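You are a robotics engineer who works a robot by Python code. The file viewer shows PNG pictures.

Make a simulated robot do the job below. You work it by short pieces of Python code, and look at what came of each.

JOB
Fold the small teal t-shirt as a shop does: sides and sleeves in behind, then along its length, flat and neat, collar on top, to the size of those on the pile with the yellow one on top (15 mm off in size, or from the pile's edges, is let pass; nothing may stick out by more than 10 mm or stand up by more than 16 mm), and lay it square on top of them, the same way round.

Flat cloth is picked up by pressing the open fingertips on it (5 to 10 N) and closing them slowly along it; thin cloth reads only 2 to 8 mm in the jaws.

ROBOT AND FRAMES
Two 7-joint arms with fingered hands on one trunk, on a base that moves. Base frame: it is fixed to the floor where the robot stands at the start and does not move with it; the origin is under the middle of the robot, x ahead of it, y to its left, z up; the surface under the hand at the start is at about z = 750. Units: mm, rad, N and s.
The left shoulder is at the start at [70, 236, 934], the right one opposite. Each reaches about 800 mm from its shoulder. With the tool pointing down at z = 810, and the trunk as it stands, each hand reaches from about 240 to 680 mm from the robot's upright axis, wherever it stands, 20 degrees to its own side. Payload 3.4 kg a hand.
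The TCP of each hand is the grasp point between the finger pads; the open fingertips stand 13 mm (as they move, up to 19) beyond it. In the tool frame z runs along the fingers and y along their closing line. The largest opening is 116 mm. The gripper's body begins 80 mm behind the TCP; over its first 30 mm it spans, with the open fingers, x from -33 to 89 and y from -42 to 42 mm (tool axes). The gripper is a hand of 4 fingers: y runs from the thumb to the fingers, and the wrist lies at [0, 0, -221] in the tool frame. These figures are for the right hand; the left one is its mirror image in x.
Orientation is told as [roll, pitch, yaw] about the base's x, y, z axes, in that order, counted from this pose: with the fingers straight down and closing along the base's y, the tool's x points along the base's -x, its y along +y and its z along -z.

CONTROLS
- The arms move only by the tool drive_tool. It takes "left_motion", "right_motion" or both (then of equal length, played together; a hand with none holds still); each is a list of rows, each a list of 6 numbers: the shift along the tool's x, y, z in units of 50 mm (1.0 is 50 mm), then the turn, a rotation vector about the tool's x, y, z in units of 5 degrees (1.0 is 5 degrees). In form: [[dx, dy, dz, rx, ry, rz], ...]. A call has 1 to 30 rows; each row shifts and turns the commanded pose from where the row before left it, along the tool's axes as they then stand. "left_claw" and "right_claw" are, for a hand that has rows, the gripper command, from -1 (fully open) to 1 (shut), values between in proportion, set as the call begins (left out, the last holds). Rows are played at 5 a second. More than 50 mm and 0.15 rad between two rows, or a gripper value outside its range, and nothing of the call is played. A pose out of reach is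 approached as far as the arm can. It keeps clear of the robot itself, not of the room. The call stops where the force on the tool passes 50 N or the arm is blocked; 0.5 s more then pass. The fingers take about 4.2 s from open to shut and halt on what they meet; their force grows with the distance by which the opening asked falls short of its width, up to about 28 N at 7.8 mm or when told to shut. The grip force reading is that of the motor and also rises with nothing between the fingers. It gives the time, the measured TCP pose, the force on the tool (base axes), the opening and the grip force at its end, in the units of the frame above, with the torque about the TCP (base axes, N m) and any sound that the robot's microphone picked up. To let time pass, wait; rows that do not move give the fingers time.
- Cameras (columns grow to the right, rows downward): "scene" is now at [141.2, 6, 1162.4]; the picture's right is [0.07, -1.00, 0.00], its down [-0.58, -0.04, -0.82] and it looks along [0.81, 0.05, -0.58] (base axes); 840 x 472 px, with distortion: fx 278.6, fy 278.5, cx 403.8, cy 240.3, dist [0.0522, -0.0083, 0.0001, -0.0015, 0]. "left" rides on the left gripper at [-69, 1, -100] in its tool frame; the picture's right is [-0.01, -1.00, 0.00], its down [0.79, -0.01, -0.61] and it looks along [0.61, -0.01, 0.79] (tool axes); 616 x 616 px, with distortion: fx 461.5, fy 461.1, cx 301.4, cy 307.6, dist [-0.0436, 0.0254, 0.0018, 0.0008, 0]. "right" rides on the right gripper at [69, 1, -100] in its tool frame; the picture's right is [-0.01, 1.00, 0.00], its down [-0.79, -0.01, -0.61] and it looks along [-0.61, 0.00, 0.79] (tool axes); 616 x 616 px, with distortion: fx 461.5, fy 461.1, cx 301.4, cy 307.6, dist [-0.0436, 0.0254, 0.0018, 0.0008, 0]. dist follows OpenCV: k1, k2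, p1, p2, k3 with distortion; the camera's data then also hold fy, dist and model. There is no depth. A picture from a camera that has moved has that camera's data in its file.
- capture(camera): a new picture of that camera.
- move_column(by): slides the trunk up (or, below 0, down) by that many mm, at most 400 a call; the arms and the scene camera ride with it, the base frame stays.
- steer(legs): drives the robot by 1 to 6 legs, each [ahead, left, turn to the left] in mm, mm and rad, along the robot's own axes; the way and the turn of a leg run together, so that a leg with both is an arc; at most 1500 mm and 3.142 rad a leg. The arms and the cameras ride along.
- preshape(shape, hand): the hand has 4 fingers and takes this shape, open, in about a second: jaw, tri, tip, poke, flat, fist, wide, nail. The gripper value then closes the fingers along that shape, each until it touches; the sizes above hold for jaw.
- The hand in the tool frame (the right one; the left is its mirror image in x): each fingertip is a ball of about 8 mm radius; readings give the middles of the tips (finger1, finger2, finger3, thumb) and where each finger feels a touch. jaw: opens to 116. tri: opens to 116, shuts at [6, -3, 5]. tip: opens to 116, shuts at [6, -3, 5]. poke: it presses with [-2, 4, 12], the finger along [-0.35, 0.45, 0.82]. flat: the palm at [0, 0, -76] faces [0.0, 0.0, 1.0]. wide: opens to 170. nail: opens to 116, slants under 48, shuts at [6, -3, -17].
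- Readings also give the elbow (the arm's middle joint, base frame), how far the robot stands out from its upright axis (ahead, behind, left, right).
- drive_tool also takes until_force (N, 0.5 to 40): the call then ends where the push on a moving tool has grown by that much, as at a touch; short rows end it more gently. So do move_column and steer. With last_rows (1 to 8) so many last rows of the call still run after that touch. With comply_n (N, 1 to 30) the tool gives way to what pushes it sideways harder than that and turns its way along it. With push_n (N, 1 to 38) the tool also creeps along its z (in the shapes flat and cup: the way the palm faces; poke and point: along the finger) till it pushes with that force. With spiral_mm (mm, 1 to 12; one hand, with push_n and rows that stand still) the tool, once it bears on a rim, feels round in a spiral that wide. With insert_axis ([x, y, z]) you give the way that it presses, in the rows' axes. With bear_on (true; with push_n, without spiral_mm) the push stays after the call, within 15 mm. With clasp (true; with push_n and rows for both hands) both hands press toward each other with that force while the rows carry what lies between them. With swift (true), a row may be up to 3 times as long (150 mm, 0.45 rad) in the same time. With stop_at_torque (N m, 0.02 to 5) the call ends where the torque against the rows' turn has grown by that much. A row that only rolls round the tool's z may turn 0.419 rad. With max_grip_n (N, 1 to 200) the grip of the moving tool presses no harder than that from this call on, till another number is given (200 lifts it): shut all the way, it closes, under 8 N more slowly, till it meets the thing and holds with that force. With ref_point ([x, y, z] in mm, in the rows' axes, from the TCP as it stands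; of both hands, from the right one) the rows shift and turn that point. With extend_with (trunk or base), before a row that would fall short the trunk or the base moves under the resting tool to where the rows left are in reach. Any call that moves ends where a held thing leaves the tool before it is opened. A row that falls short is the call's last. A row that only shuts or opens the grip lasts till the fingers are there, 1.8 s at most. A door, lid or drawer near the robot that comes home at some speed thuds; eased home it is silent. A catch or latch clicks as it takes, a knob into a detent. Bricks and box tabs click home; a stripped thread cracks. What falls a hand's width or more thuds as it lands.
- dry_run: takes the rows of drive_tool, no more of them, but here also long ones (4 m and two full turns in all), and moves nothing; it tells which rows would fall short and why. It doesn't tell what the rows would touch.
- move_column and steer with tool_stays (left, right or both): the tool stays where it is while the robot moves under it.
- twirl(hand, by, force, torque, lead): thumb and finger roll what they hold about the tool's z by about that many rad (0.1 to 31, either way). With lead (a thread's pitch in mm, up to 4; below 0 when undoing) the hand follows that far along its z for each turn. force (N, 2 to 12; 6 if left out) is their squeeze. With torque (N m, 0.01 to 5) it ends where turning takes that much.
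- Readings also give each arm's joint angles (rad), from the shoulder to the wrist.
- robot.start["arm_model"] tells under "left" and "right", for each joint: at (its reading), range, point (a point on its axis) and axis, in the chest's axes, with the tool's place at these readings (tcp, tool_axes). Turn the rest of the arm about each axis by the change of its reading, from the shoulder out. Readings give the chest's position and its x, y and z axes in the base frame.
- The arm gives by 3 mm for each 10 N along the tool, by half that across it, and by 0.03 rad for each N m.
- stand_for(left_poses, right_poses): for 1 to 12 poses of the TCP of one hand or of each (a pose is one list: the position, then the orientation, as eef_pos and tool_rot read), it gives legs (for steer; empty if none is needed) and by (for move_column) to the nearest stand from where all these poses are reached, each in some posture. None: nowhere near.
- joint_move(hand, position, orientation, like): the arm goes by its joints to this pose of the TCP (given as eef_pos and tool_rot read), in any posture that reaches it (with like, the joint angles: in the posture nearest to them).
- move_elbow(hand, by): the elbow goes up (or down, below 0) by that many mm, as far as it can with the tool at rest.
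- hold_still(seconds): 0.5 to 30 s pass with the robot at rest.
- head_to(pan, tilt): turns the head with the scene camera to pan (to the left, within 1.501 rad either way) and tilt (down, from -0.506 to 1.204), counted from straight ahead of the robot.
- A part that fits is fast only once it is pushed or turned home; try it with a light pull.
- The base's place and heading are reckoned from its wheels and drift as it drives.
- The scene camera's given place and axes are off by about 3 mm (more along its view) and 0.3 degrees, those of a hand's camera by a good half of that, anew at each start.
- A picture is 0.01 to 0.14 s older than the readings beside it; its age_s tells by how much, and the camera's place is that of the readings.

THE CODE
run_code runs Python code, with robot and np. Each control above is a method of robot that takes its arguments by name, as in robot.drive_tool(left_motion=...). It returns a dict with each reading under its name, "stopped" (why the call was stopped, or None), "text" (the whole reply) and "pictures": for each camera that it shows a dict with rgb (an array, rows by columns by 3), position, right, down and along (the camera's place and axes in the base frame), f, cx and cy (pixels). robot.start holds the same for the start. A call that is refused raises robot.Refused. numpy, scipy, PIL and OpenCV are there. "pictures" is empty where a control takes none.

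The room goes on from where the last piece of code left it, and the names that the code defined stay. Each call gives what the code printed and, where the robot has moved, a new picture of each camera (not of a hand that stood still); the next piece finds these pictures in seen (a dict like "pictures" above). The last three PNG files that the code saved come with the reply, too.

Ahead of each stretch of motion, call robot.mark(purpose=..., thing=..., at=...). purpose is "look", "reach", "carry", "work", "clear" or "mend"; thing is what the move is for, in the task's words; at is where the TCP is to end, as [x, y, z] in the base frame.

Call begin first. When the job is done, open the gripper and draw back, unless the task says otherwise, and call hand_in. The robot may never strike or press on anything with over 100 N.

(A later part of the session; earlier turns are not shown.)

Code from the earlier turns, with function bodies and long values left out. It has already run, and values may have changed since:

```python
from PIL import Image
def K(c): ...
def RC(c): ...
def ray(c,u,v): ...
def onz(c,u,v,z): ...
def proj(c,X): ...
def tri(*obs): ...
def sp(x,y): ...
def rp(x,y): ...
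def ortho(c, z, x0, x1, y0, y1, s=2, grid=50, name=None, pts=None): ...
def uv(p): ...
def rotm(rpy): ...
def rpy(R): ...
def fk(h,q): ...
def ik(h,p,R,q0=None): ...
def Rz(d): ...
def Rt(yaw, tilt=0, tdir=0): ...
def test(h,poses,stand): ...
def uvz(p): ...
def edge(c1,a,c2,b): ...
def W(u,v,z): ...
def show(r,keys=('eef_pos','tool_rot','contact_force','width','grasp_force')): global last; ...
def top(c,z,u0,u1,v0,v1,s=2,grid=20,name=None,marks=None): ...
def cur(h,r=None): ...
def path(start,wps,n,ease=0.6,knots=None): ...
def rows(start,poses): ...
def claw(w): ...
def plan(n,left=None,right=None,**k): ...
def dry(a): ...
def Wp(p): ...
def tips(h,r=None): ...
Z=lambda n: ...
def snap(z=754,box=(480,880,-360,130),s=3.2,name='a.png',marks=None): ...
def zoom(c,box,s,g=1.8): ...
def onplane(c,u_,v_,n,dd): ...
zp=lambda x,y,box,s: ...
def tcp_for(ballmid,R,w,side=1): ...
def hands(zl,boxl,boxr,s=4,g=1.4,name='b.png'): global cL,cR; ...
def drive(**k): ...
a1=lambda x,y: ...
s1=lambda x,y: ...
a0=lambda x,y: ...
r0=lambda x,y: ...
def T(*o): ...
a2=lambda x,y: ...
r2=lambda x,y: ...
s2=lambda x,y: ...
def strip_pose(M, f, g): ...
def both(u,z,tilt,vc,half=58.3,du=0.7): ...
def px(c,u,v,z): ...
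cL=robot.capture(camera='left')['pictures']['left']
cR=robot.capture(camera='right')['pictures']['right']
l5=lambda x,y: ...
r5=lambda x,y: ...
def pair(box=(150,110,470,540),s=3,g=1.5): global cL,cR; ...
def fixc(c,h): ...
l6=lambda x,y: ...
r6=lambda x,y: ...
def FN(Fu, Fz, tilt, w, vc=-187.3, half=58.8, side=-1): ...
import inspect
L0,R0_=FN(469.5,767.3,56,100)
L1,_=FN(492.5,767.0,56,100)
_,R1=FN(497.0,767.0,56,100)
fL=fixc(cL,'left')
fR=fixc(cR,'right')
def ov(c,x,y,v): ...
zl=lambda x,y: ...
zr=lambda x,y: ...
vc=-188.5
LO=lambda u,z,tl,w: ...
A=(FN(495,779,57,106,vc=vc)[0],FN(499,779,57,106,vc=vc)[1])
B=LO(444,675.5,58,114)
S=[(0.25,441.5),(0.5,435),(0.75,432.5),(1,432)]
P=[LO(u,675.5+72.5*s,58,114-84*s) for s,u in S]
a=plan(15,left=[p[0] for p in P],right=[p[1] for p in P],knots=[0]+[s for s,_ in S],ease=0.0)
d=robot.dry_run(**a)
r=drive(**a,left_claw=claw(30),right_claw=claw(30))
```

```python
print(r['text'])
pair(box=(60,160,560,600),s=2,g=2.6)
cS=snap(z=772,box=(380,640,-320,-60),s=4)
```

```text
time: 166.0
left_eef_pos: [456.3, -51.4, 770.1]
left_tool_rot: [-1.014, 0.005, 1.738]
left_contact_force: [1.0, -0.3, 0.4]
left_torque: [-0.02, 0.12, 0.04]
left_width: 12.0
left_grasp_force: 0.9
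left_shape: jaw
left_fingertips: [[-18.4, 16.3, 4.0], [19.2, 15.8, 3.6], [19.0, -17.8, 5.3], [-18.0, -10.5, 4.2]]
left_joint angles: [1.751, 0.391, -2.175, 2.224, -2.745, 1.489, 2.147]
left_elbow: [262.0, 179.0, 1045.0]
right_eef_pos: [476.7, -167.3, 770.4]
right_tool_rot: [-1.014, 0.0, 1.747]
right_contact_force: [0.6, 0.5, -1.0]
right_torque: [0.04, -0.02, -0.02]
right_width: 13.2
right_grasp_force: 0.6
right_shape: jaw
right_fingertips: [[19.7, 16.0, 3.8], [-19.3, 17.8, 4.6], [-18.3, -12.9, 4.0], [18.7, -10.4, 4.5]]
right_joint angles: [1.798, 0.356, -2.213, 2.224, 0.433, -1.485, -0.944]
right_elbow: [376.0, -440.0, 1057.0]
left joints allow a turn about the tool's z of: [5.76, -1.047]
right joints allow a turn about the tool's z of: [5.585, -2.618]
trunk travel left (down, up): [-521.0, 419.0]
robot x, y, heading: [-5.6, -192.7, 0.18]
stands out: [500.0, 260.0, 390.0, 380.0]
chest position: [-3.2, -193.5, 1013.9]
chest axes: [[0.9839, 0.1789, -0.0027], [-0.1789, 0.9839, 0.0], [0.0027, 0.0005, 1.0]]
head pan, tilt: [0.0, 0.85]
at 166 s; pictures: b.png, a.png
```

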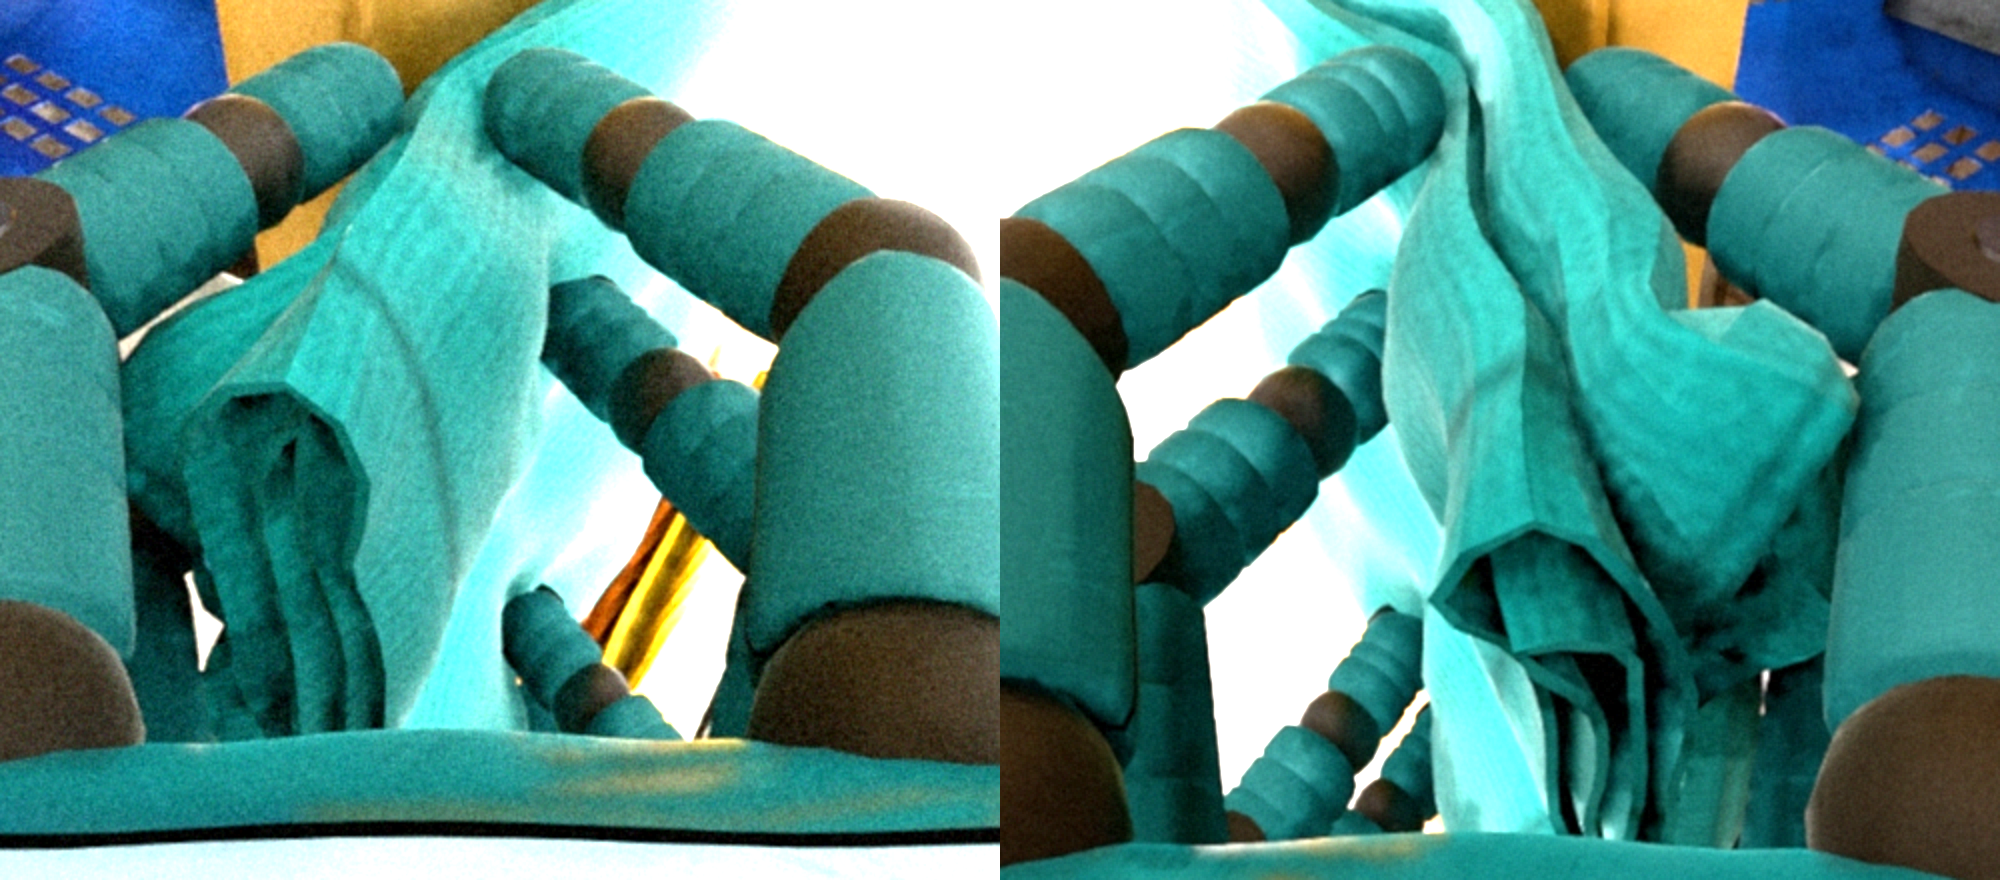

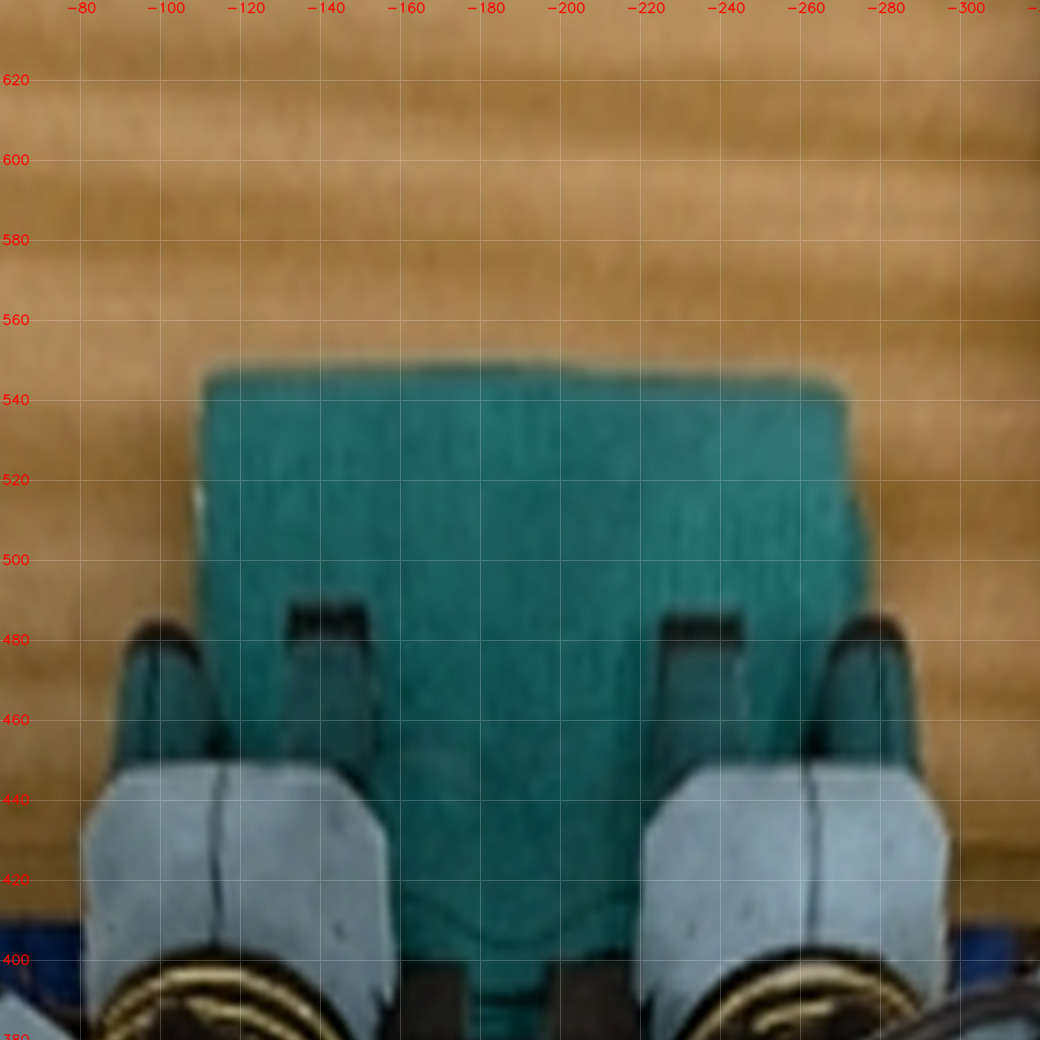

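```python
UP=lambda u,z,tl,w:FN(u,z,tl,w,vc=vc,side=-1)
A=UP(453,773,49,13);B=UP(457,767,40,13)
a=plan(4,left=[A[0],B[0]],right=[A[1],B[1]],knots=[0,0.5,1],ease=0.3)
d=robot.dry_run(**a);print(d['text'][:60])
assert 'every row is in reach' in d['text']
robot.mark(purpose='mend',thing='small teal t-shirt',at=Wp(UP(491,767,30,50)[0][0]))
r=drive(**a);print(tips('left'),tips('right'))
A=UP(466,766.5,35,32);B=UP(478,766.5,30,50);C=(UP(491,767,30,50)[0],UP(492.5,767,30,50)[1])
a=plan(10,left=[A[0],B[0],C[0]],right=[A[1],B[1],C[1]],knots=[0,0.33,0.67,1],ease=0.1)
d=robot.dry_run(**a);print(d['text'][:60])
assert 'every row is in reach' in d['text']
r=drive(**a,left_claw=claw(50),right_claw=claw(50));print(tips('left'),tips('right'))
pair(box=(60,60,560,600),s=2,g=1.6)
cS=snap(z=772,box=(380,640,-320,-60),s=4)
```

```text
left_motion max step 3 mm 0.088 rad
right_motion max step 3 mm 0.088 rad
every row is in reach
left fingertips at the last pose, as n
t 167.6 stopped None base [-5.7, -192.7, 0.18] chest [-3.7, -193.5, 1015.4]
  left uvz [ 442.4 -129.3  761.8] {'tool_rot': [-0.7, -0.004, 1.751], 'contact_force': [-0.9, -0.8, 1.1], 'width': 11.6, 'grasp_force': 0.7}
  right uvz [ 442.1 -247.4  762.4] {'tool_rot': [-0.702, -0.002, 1.745], 'contact_force': [-0.6, -0.2, 2.0], 'width': 13.6, 'grasp_force': 0.6}
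[[432.9, -110.6, 747.3], [432.7, -148.5, 748.8], [459.5, -148.2, 769.1], [453.0, -111.2, 765.4]] [[431.2, -266.6, 749.3], [431.4, -228.1, 747.4], [454.5, -229.1, 767.7], [452.9, -266.1, 765.6]]
left_motion max step 5 mm 0.027 rad
right_motion max step 5 mm 0.028 rad
every row is in reach
left fingertips at the last pose, as n
t 170.7 stopped None base [-5.7, -192.7, 0.18] chest [-3.7, -193.5, 1015.3]
  left uvz [ 460.9 -129.9  755. ] {'tool_rot': [-0.524, 0.003, 1.744], 'contact_force': [-0.3, -0.7, 2.0], 'width': 49.8, 'grasp_force': 0.2}
  right uvz [ 461.2 -246.9  755.1] {'tool_rot': [-0.522, -0.002, 1.744], 'contact_force': [-0.3, -0.7, 2.1], 'width': 49.2, 'grasp_force': 0.2}
[[435.3, -110.6, 733.8], [434.8, -148.5, 734.3], [492.3, -149.1, 767.2], [491.1, -113.0, 768.4]] [[434.3, -265.5, 734.3], [435.0, -228.3, 733.9], [492.2, -228.5, 767.7], [492.3, -266.2, 767.2]]
at 171 s; pictures: scene, right, left, b.png, a.png
```

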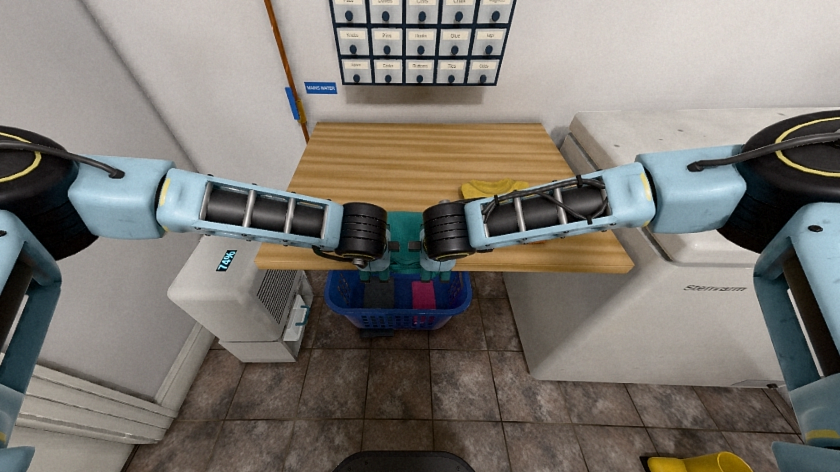

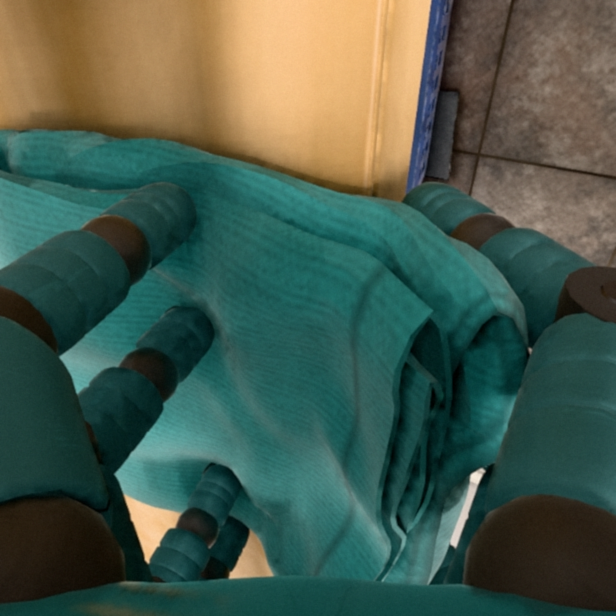

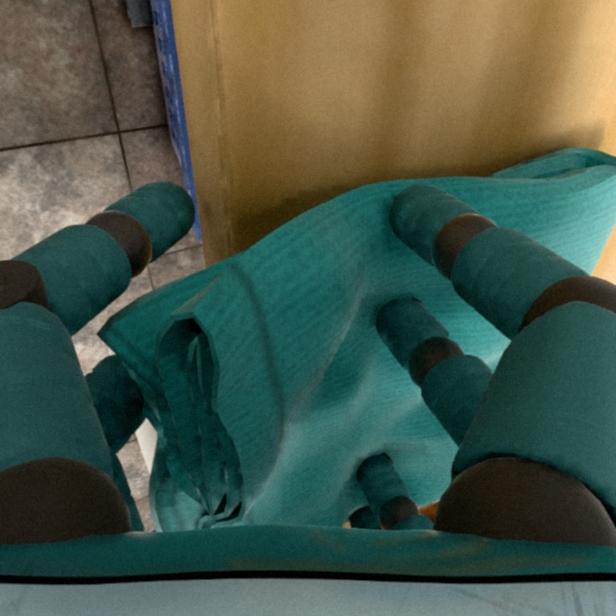

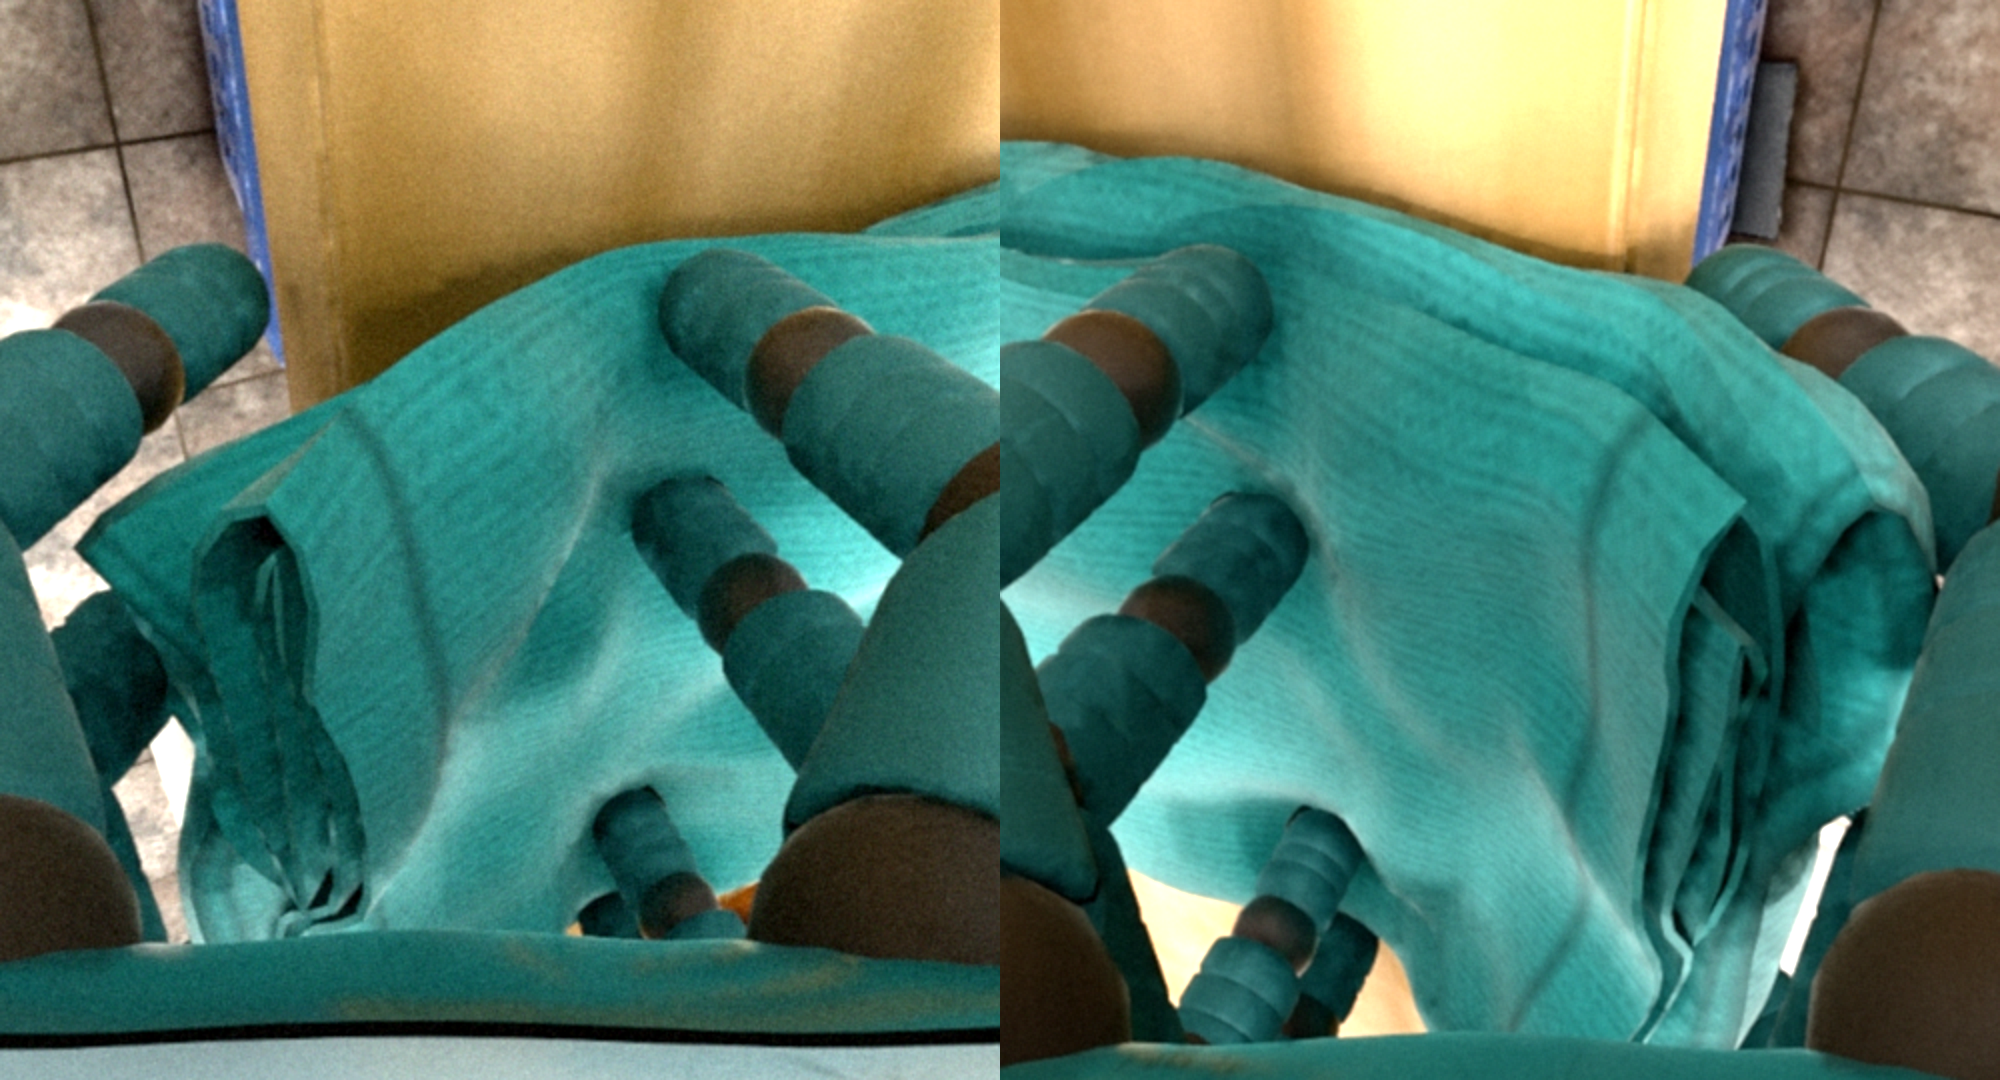

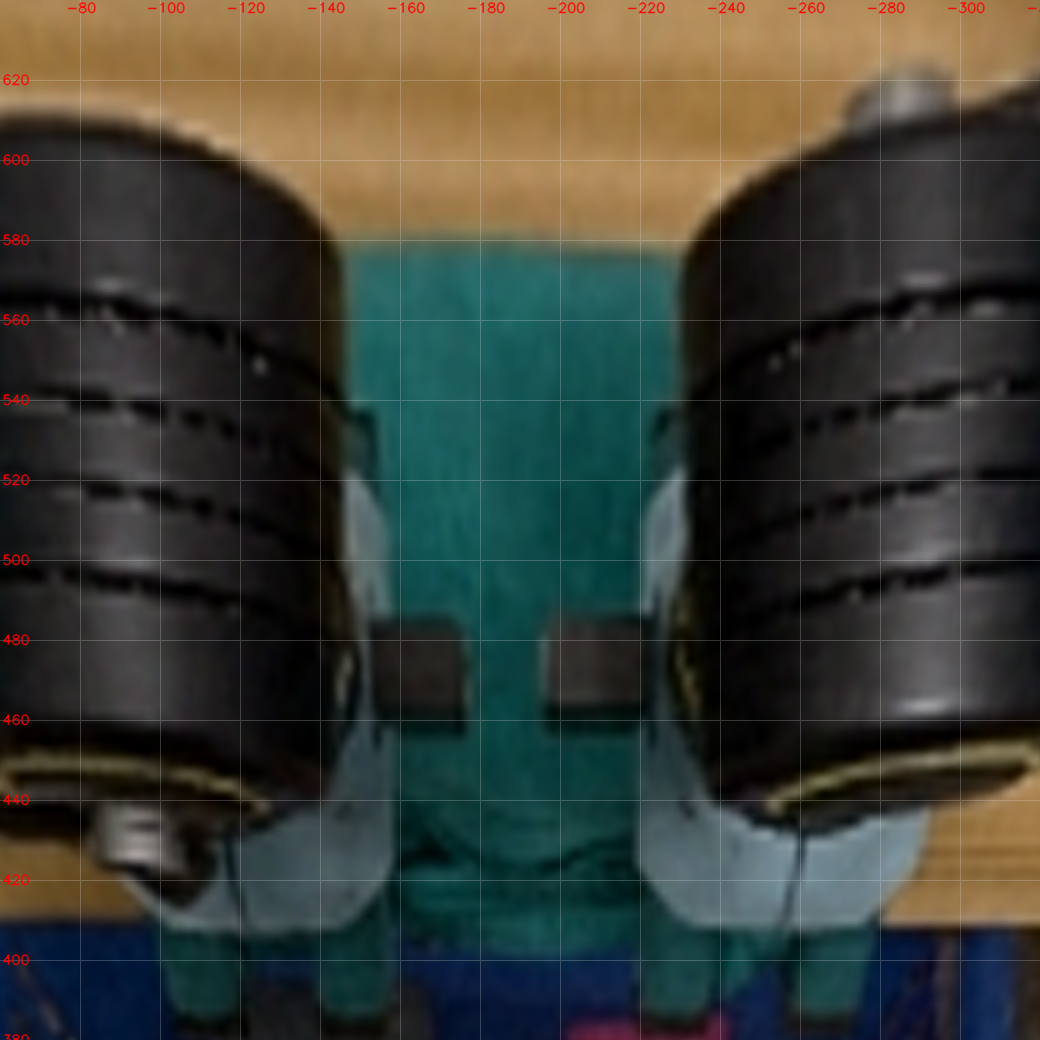

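```python
pair(box=(0,150,616,600),s=2,g=2.2)
fL=fixc(cL,'left');fR=fixc(cR,'right')
print(uvz(np.array(cL['position'])),uvz(np.array(cR['position'])))
for n,p in(('edge at table',(370,380)),('edge mid',(620,250)),('shoulder',(80,548)),('hem top',(270,510)),('hem side',(215,520)),('hem seam',(345,405))):
    print('L',n,[uvz(onz(fL,*zl(*p),z)).round(0).tolist() for z in(745,760,775)])
for n,p in(('edge at table',(1640,275)),('edge mid',(1160,157)),('shoulder',(1930,540)),('sh2',(1870,510)),('hem top',(1745,500)),('hem seam',(1655,415))):
    print('R',n,[uvz(onz(fR,*zr(*p),z)).round(0).tolist() for z in(745,760,775)])
A=zoom(cL,(30,250,330,560),3,2.5);B=zoom(cR,(316,250,616,600),3,2.5)
Image.fromarray(np.hstack([np.vstack([A,np.zeros((120,900,3),np.uint8)]),B])).save('b.png')
Image.fromarray(zoom(cS,(350,200,460,290),10,1.8)).save('a.png')
```

```text
[410.5 -60.7 842.2] [ 411.4 -315.   841.9]
L edge at table [[453.0, -122.0, 745.0], [447.0, -113.0, 760.0], [440.0, -103.0, 775.0]]
L edge mid [[493.0, -112.0, 745.0], [481.0, -104.0, 760.0], [468.0, -96.0, 775.0]]
L shoulder [[413.0, -134.0, 745.0], [413.0, -123.0, 760.0], [412.0, -112.0, 775.0]]
L hem top [[438.0, -138.0, 745.0], [433.0, -126.0, 760.0], [429.0, -114.0, 775.0]]
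L hem side [[430.0, -136.0, 745.0], [427.0, -125.0, 760.0], [424.0, -113.0, 775.0]]
L hem seam [[450.0, -125.0, 745.0], [444.0, -115.0, 760.0], [438.0, -105.0, 775.0]]
R edge at table [[446.0, -270.0, 745.0], [441.0, -277.0, 760.0], [435.0, -284.0, 775.0]]
R edge mid [[523.0, -273.0, 745.0], [506.0, -280.0, 760.0], [488.0, -286.0, 775.0]]
R shoulder [[408.0, -246.0, 745.0], [408.0, -256.0, 760.0], [409.0, -267.0, 775.0]]
R sh2 [[415.0, -247.0, 745.0], [414.0, -258.0, 760.0], [414.0, -268.0, 775.0]]
R hem top [[429.0, -243.0, 745.0], [426.0, -254.0, 760.0], [424.0, -266.0, 775.0]]
R hem seam [[442.0, -252.0, 745.0], [438.0, -262.0, 760.0], [433.0, -272.0, 775.0]]
at 171 s; pictures: b.png, a.png
```

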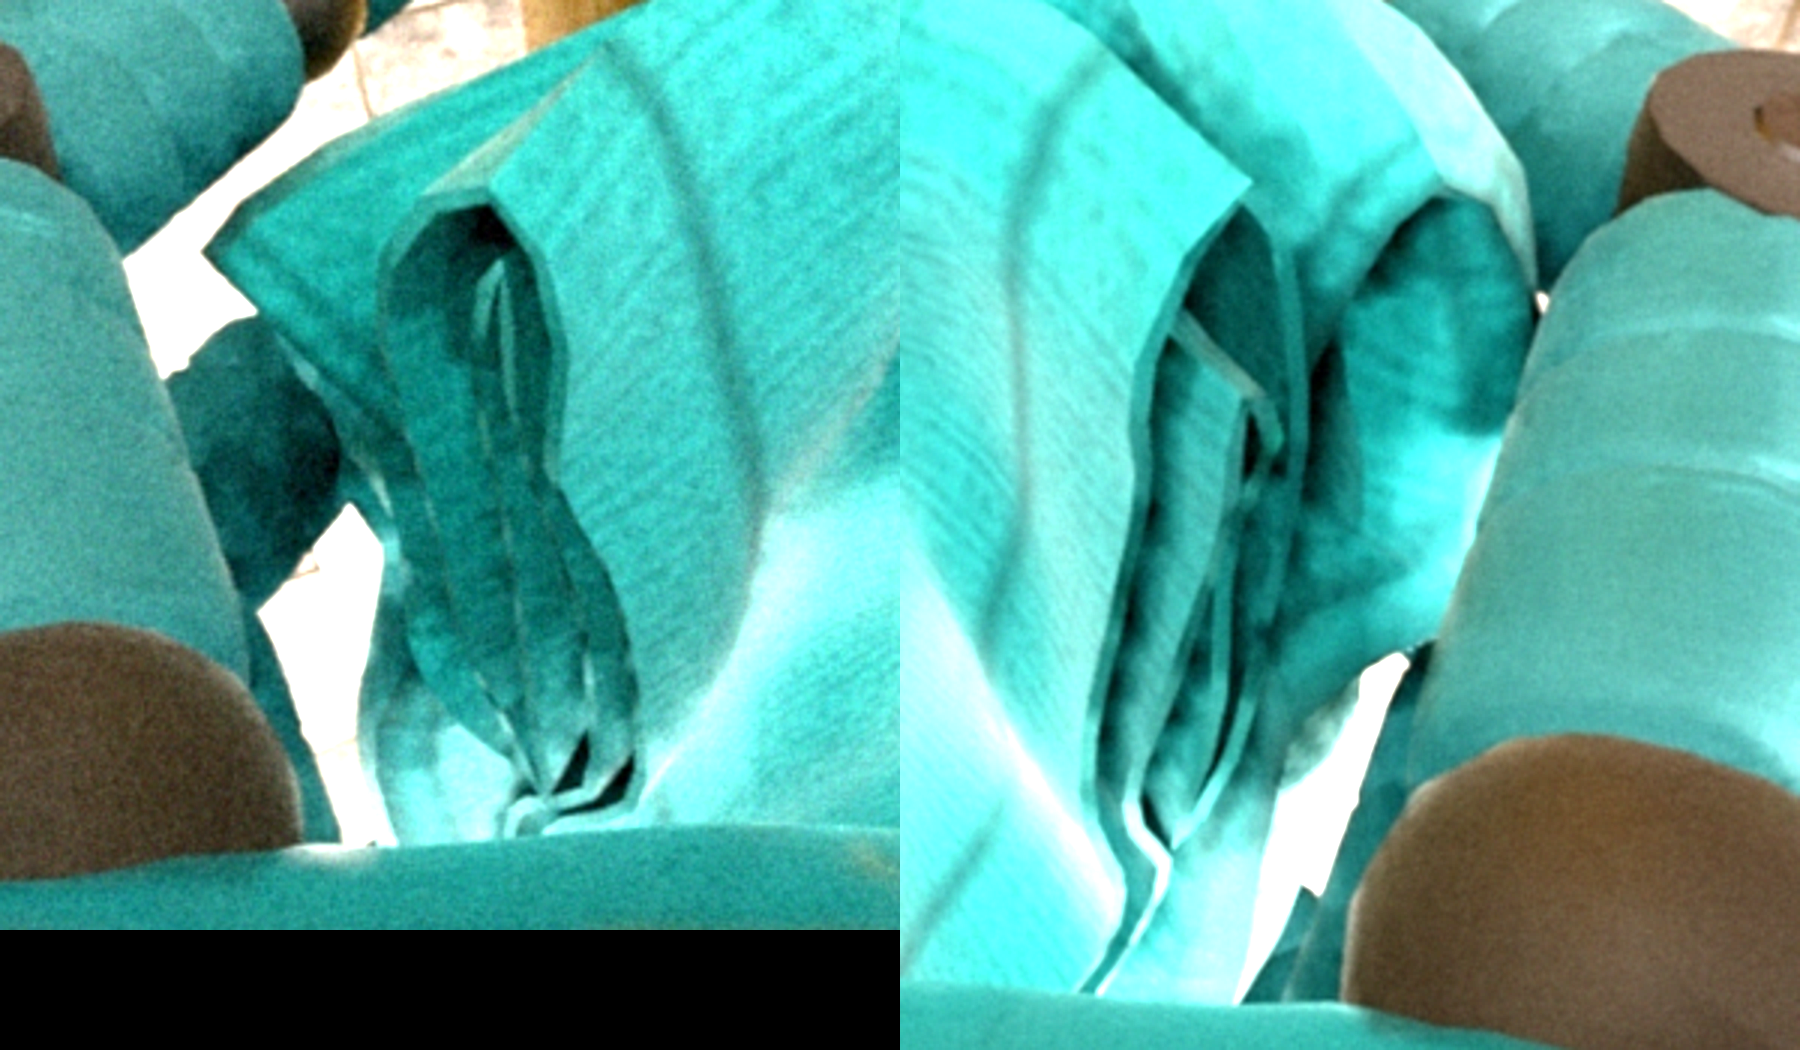

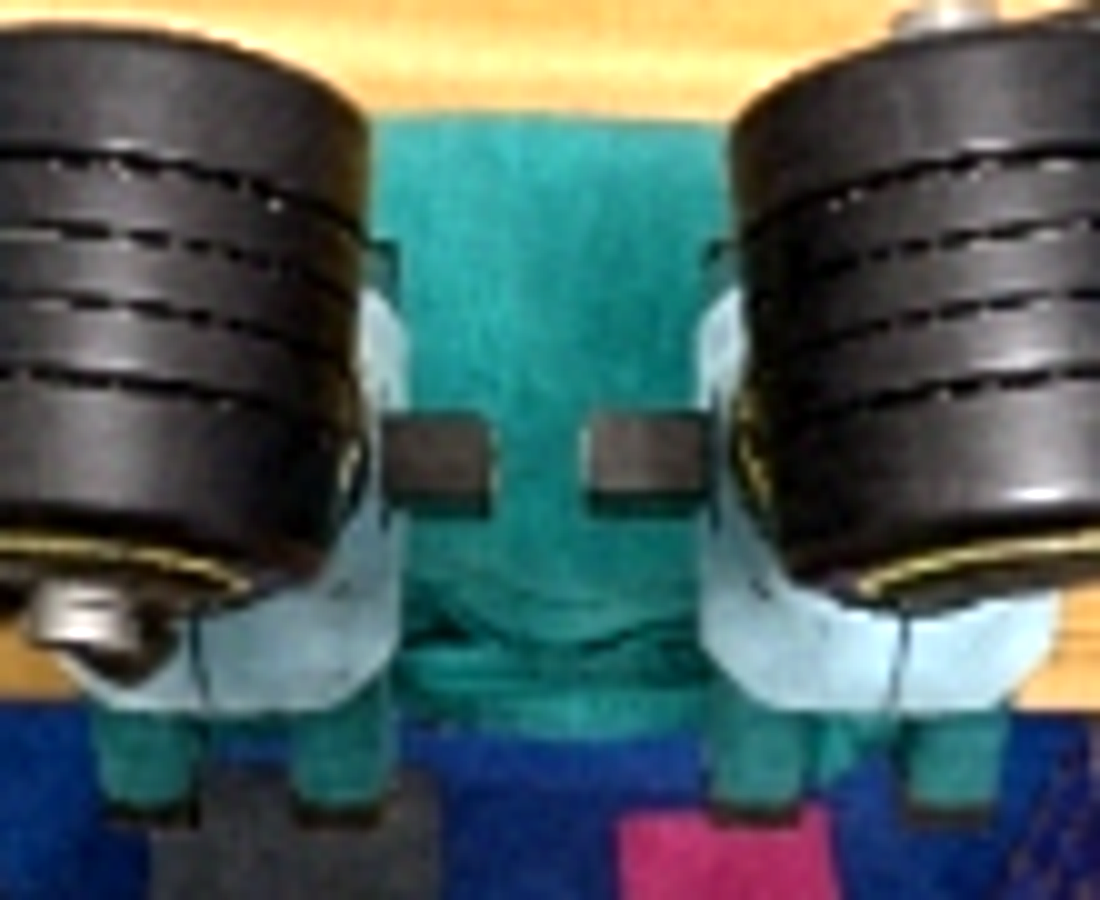

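```python
for p in[(435,-148,734),(415,-148,748),(398,-148,762),(400,-145,750),(420,-148,750),(420,-190,750),(405,-240,745)]:
    print(p,np.round(px(fL,*p)),np.round(px(fR,*p)))
def avg(h,n=6):
    cs=[robot.capture(camera=h)['pictures'][h] for _ in range(n)];c=dict(cs[0]);c['rgb']=np.mean([x['rgb'].astype(float) for x in cs],0).clip(0,255).astype(np.uint8);return c
aL=avg('left');aR=avg('right')
def gz(c,box,s,gam=0.6):
    a=zoom(c,box,s,1.0).astype(float)/255;return (255*a**gam).astype(np.uint8)
Image.fromarray(np.hstack([gz(aL,(70,300,230,540),5),gz(aR,(390,350,550,590),5)])).save('b.png')
```

```text
(435, -148, 734) [178. 325.] [388. 479.]
(415, -148, 748) [122. 379.] [425. 533.]
(398, -148, 762) [ 62. 445.] [462. 594.]
(400, -145, 750) [ 59. 397.] [463. 562.]
(420, -148, 750) [143. 377.] [410. 531.]
(420, -190, 750) [168. 470.] [429. 464.]
(405, -240, 745) [147. 552.] [529. 351.]
at 171 s; pictures: b.png
```

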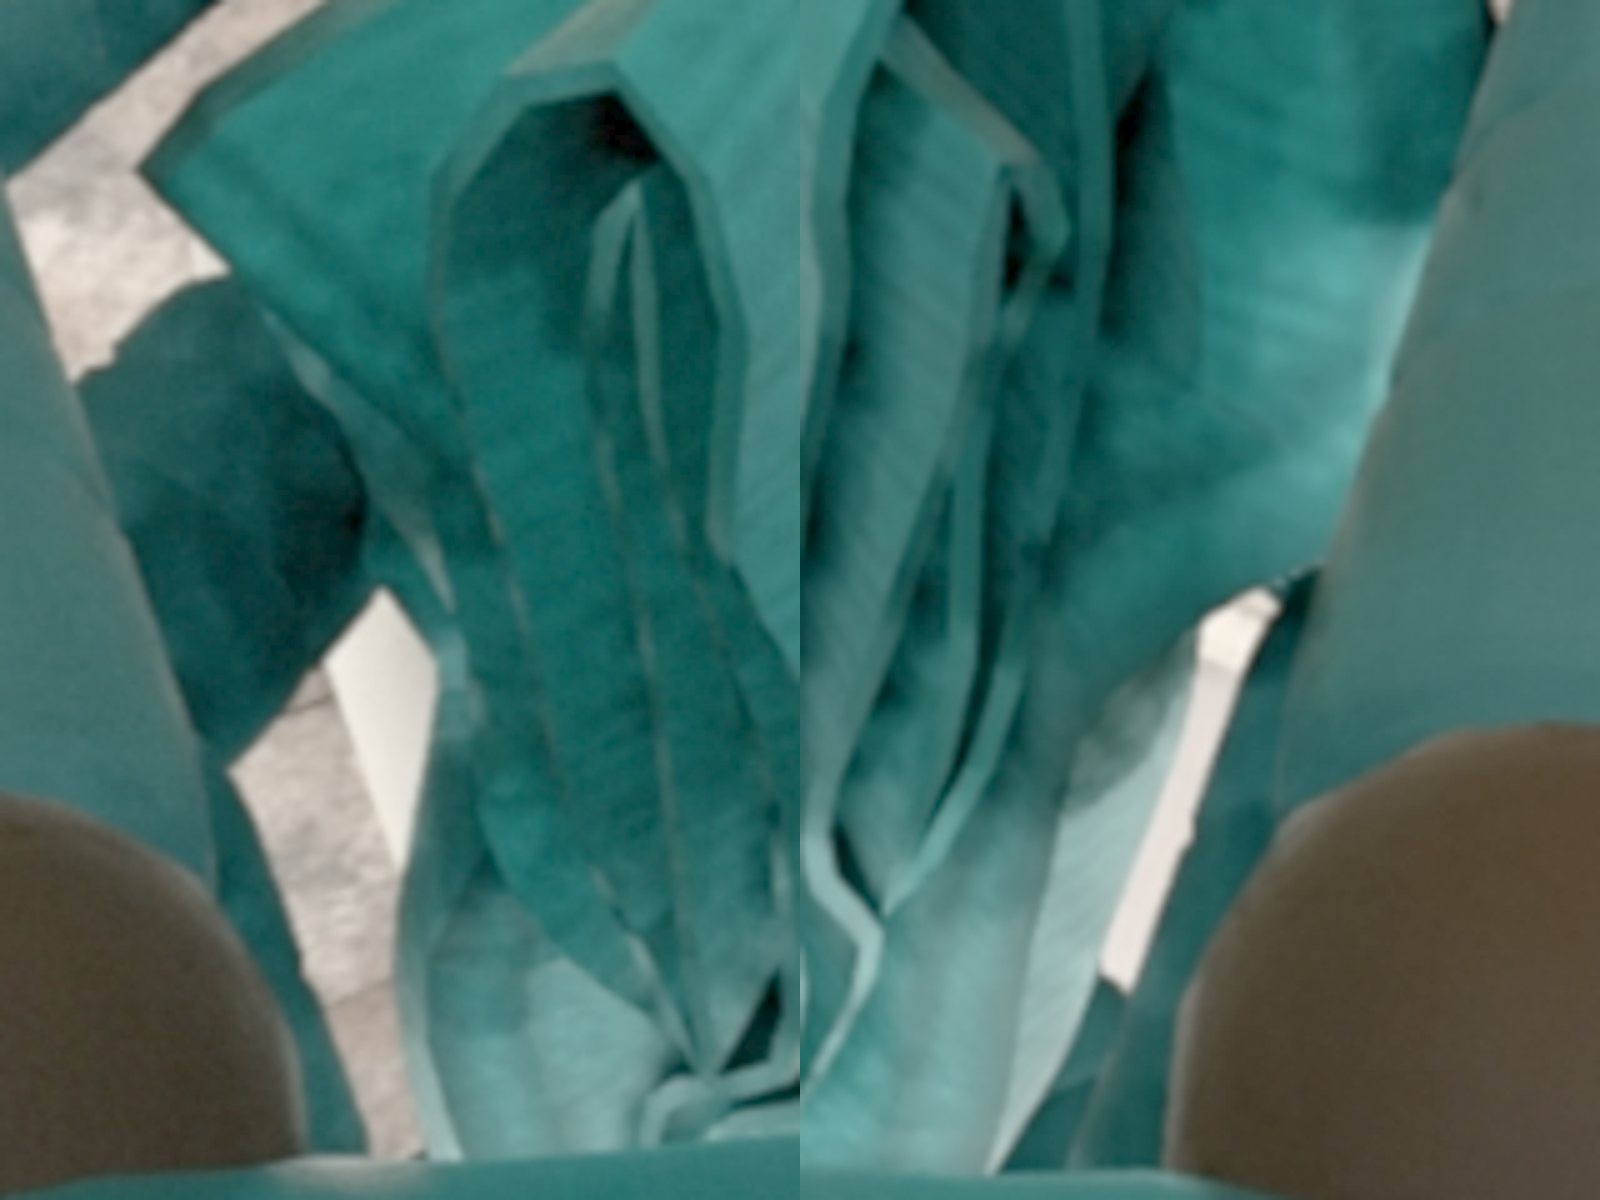

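```python
A=UP(492,767,33,72);B=UP(493,767.3,44,96);C=UP(494,767.5,56,104)
a=plan(11,left=[A[0],B[0],C[0]],right=[A[1],B[1],C[1]],knots=[0,0.36,0.74,1],ease=0.0)
d=robot.dry_run(**a);print(d['text'][:60])
assert 'every row is in reach' in d['text']
r=drive(**a,left_claw=claw(104),right_claw=claw(104));print(tips('left'),tips('right'))
pair(box=(60,60,560,600),s=2,g=1.5)
cS=snap(z=772,box=(380,640,-320,-60),s=4)
```

```text
left_motion max step 5 mm 0.073 rad
right_motion max step 5 mm 0.073 rad
every row is in reach
left fingertips at the last pose, as n
t 173.5 stopped None base [-5.7, -192.7, 0.18] chest [-3.3, -193.5, 1014.7]
  left uvz [ 455.8 -129.7  720. ] {'tool_rot': [-0.974, 0.0, 1.745], 'contact_force': [0.4, -1.1, 2.5], 'width': 105.2, 'grasp_force': 0.0}
  right uvz [ 456.4 -247.6  720.3] {'tool_rot': [-0.979, 0.0, 1.745], 'contact_force': [0.9, -0.6, 0.8], 'width': 105.2, 'grasp_force': 0.1}
[[426.1, -110.9, 667.5], [426.3, -148.3, 667.5], [493.6, -148.6, 768.2], [493.4, -111.4, 766.9]] [[426.3, -266.9, 668.1], [427.2, -227.9, 667.3], [493.9, -229.4, 768.7], [494.7, -266.8, 767.2]]
at 174 s; pictures: scene, right, left, b.png, a.png
```

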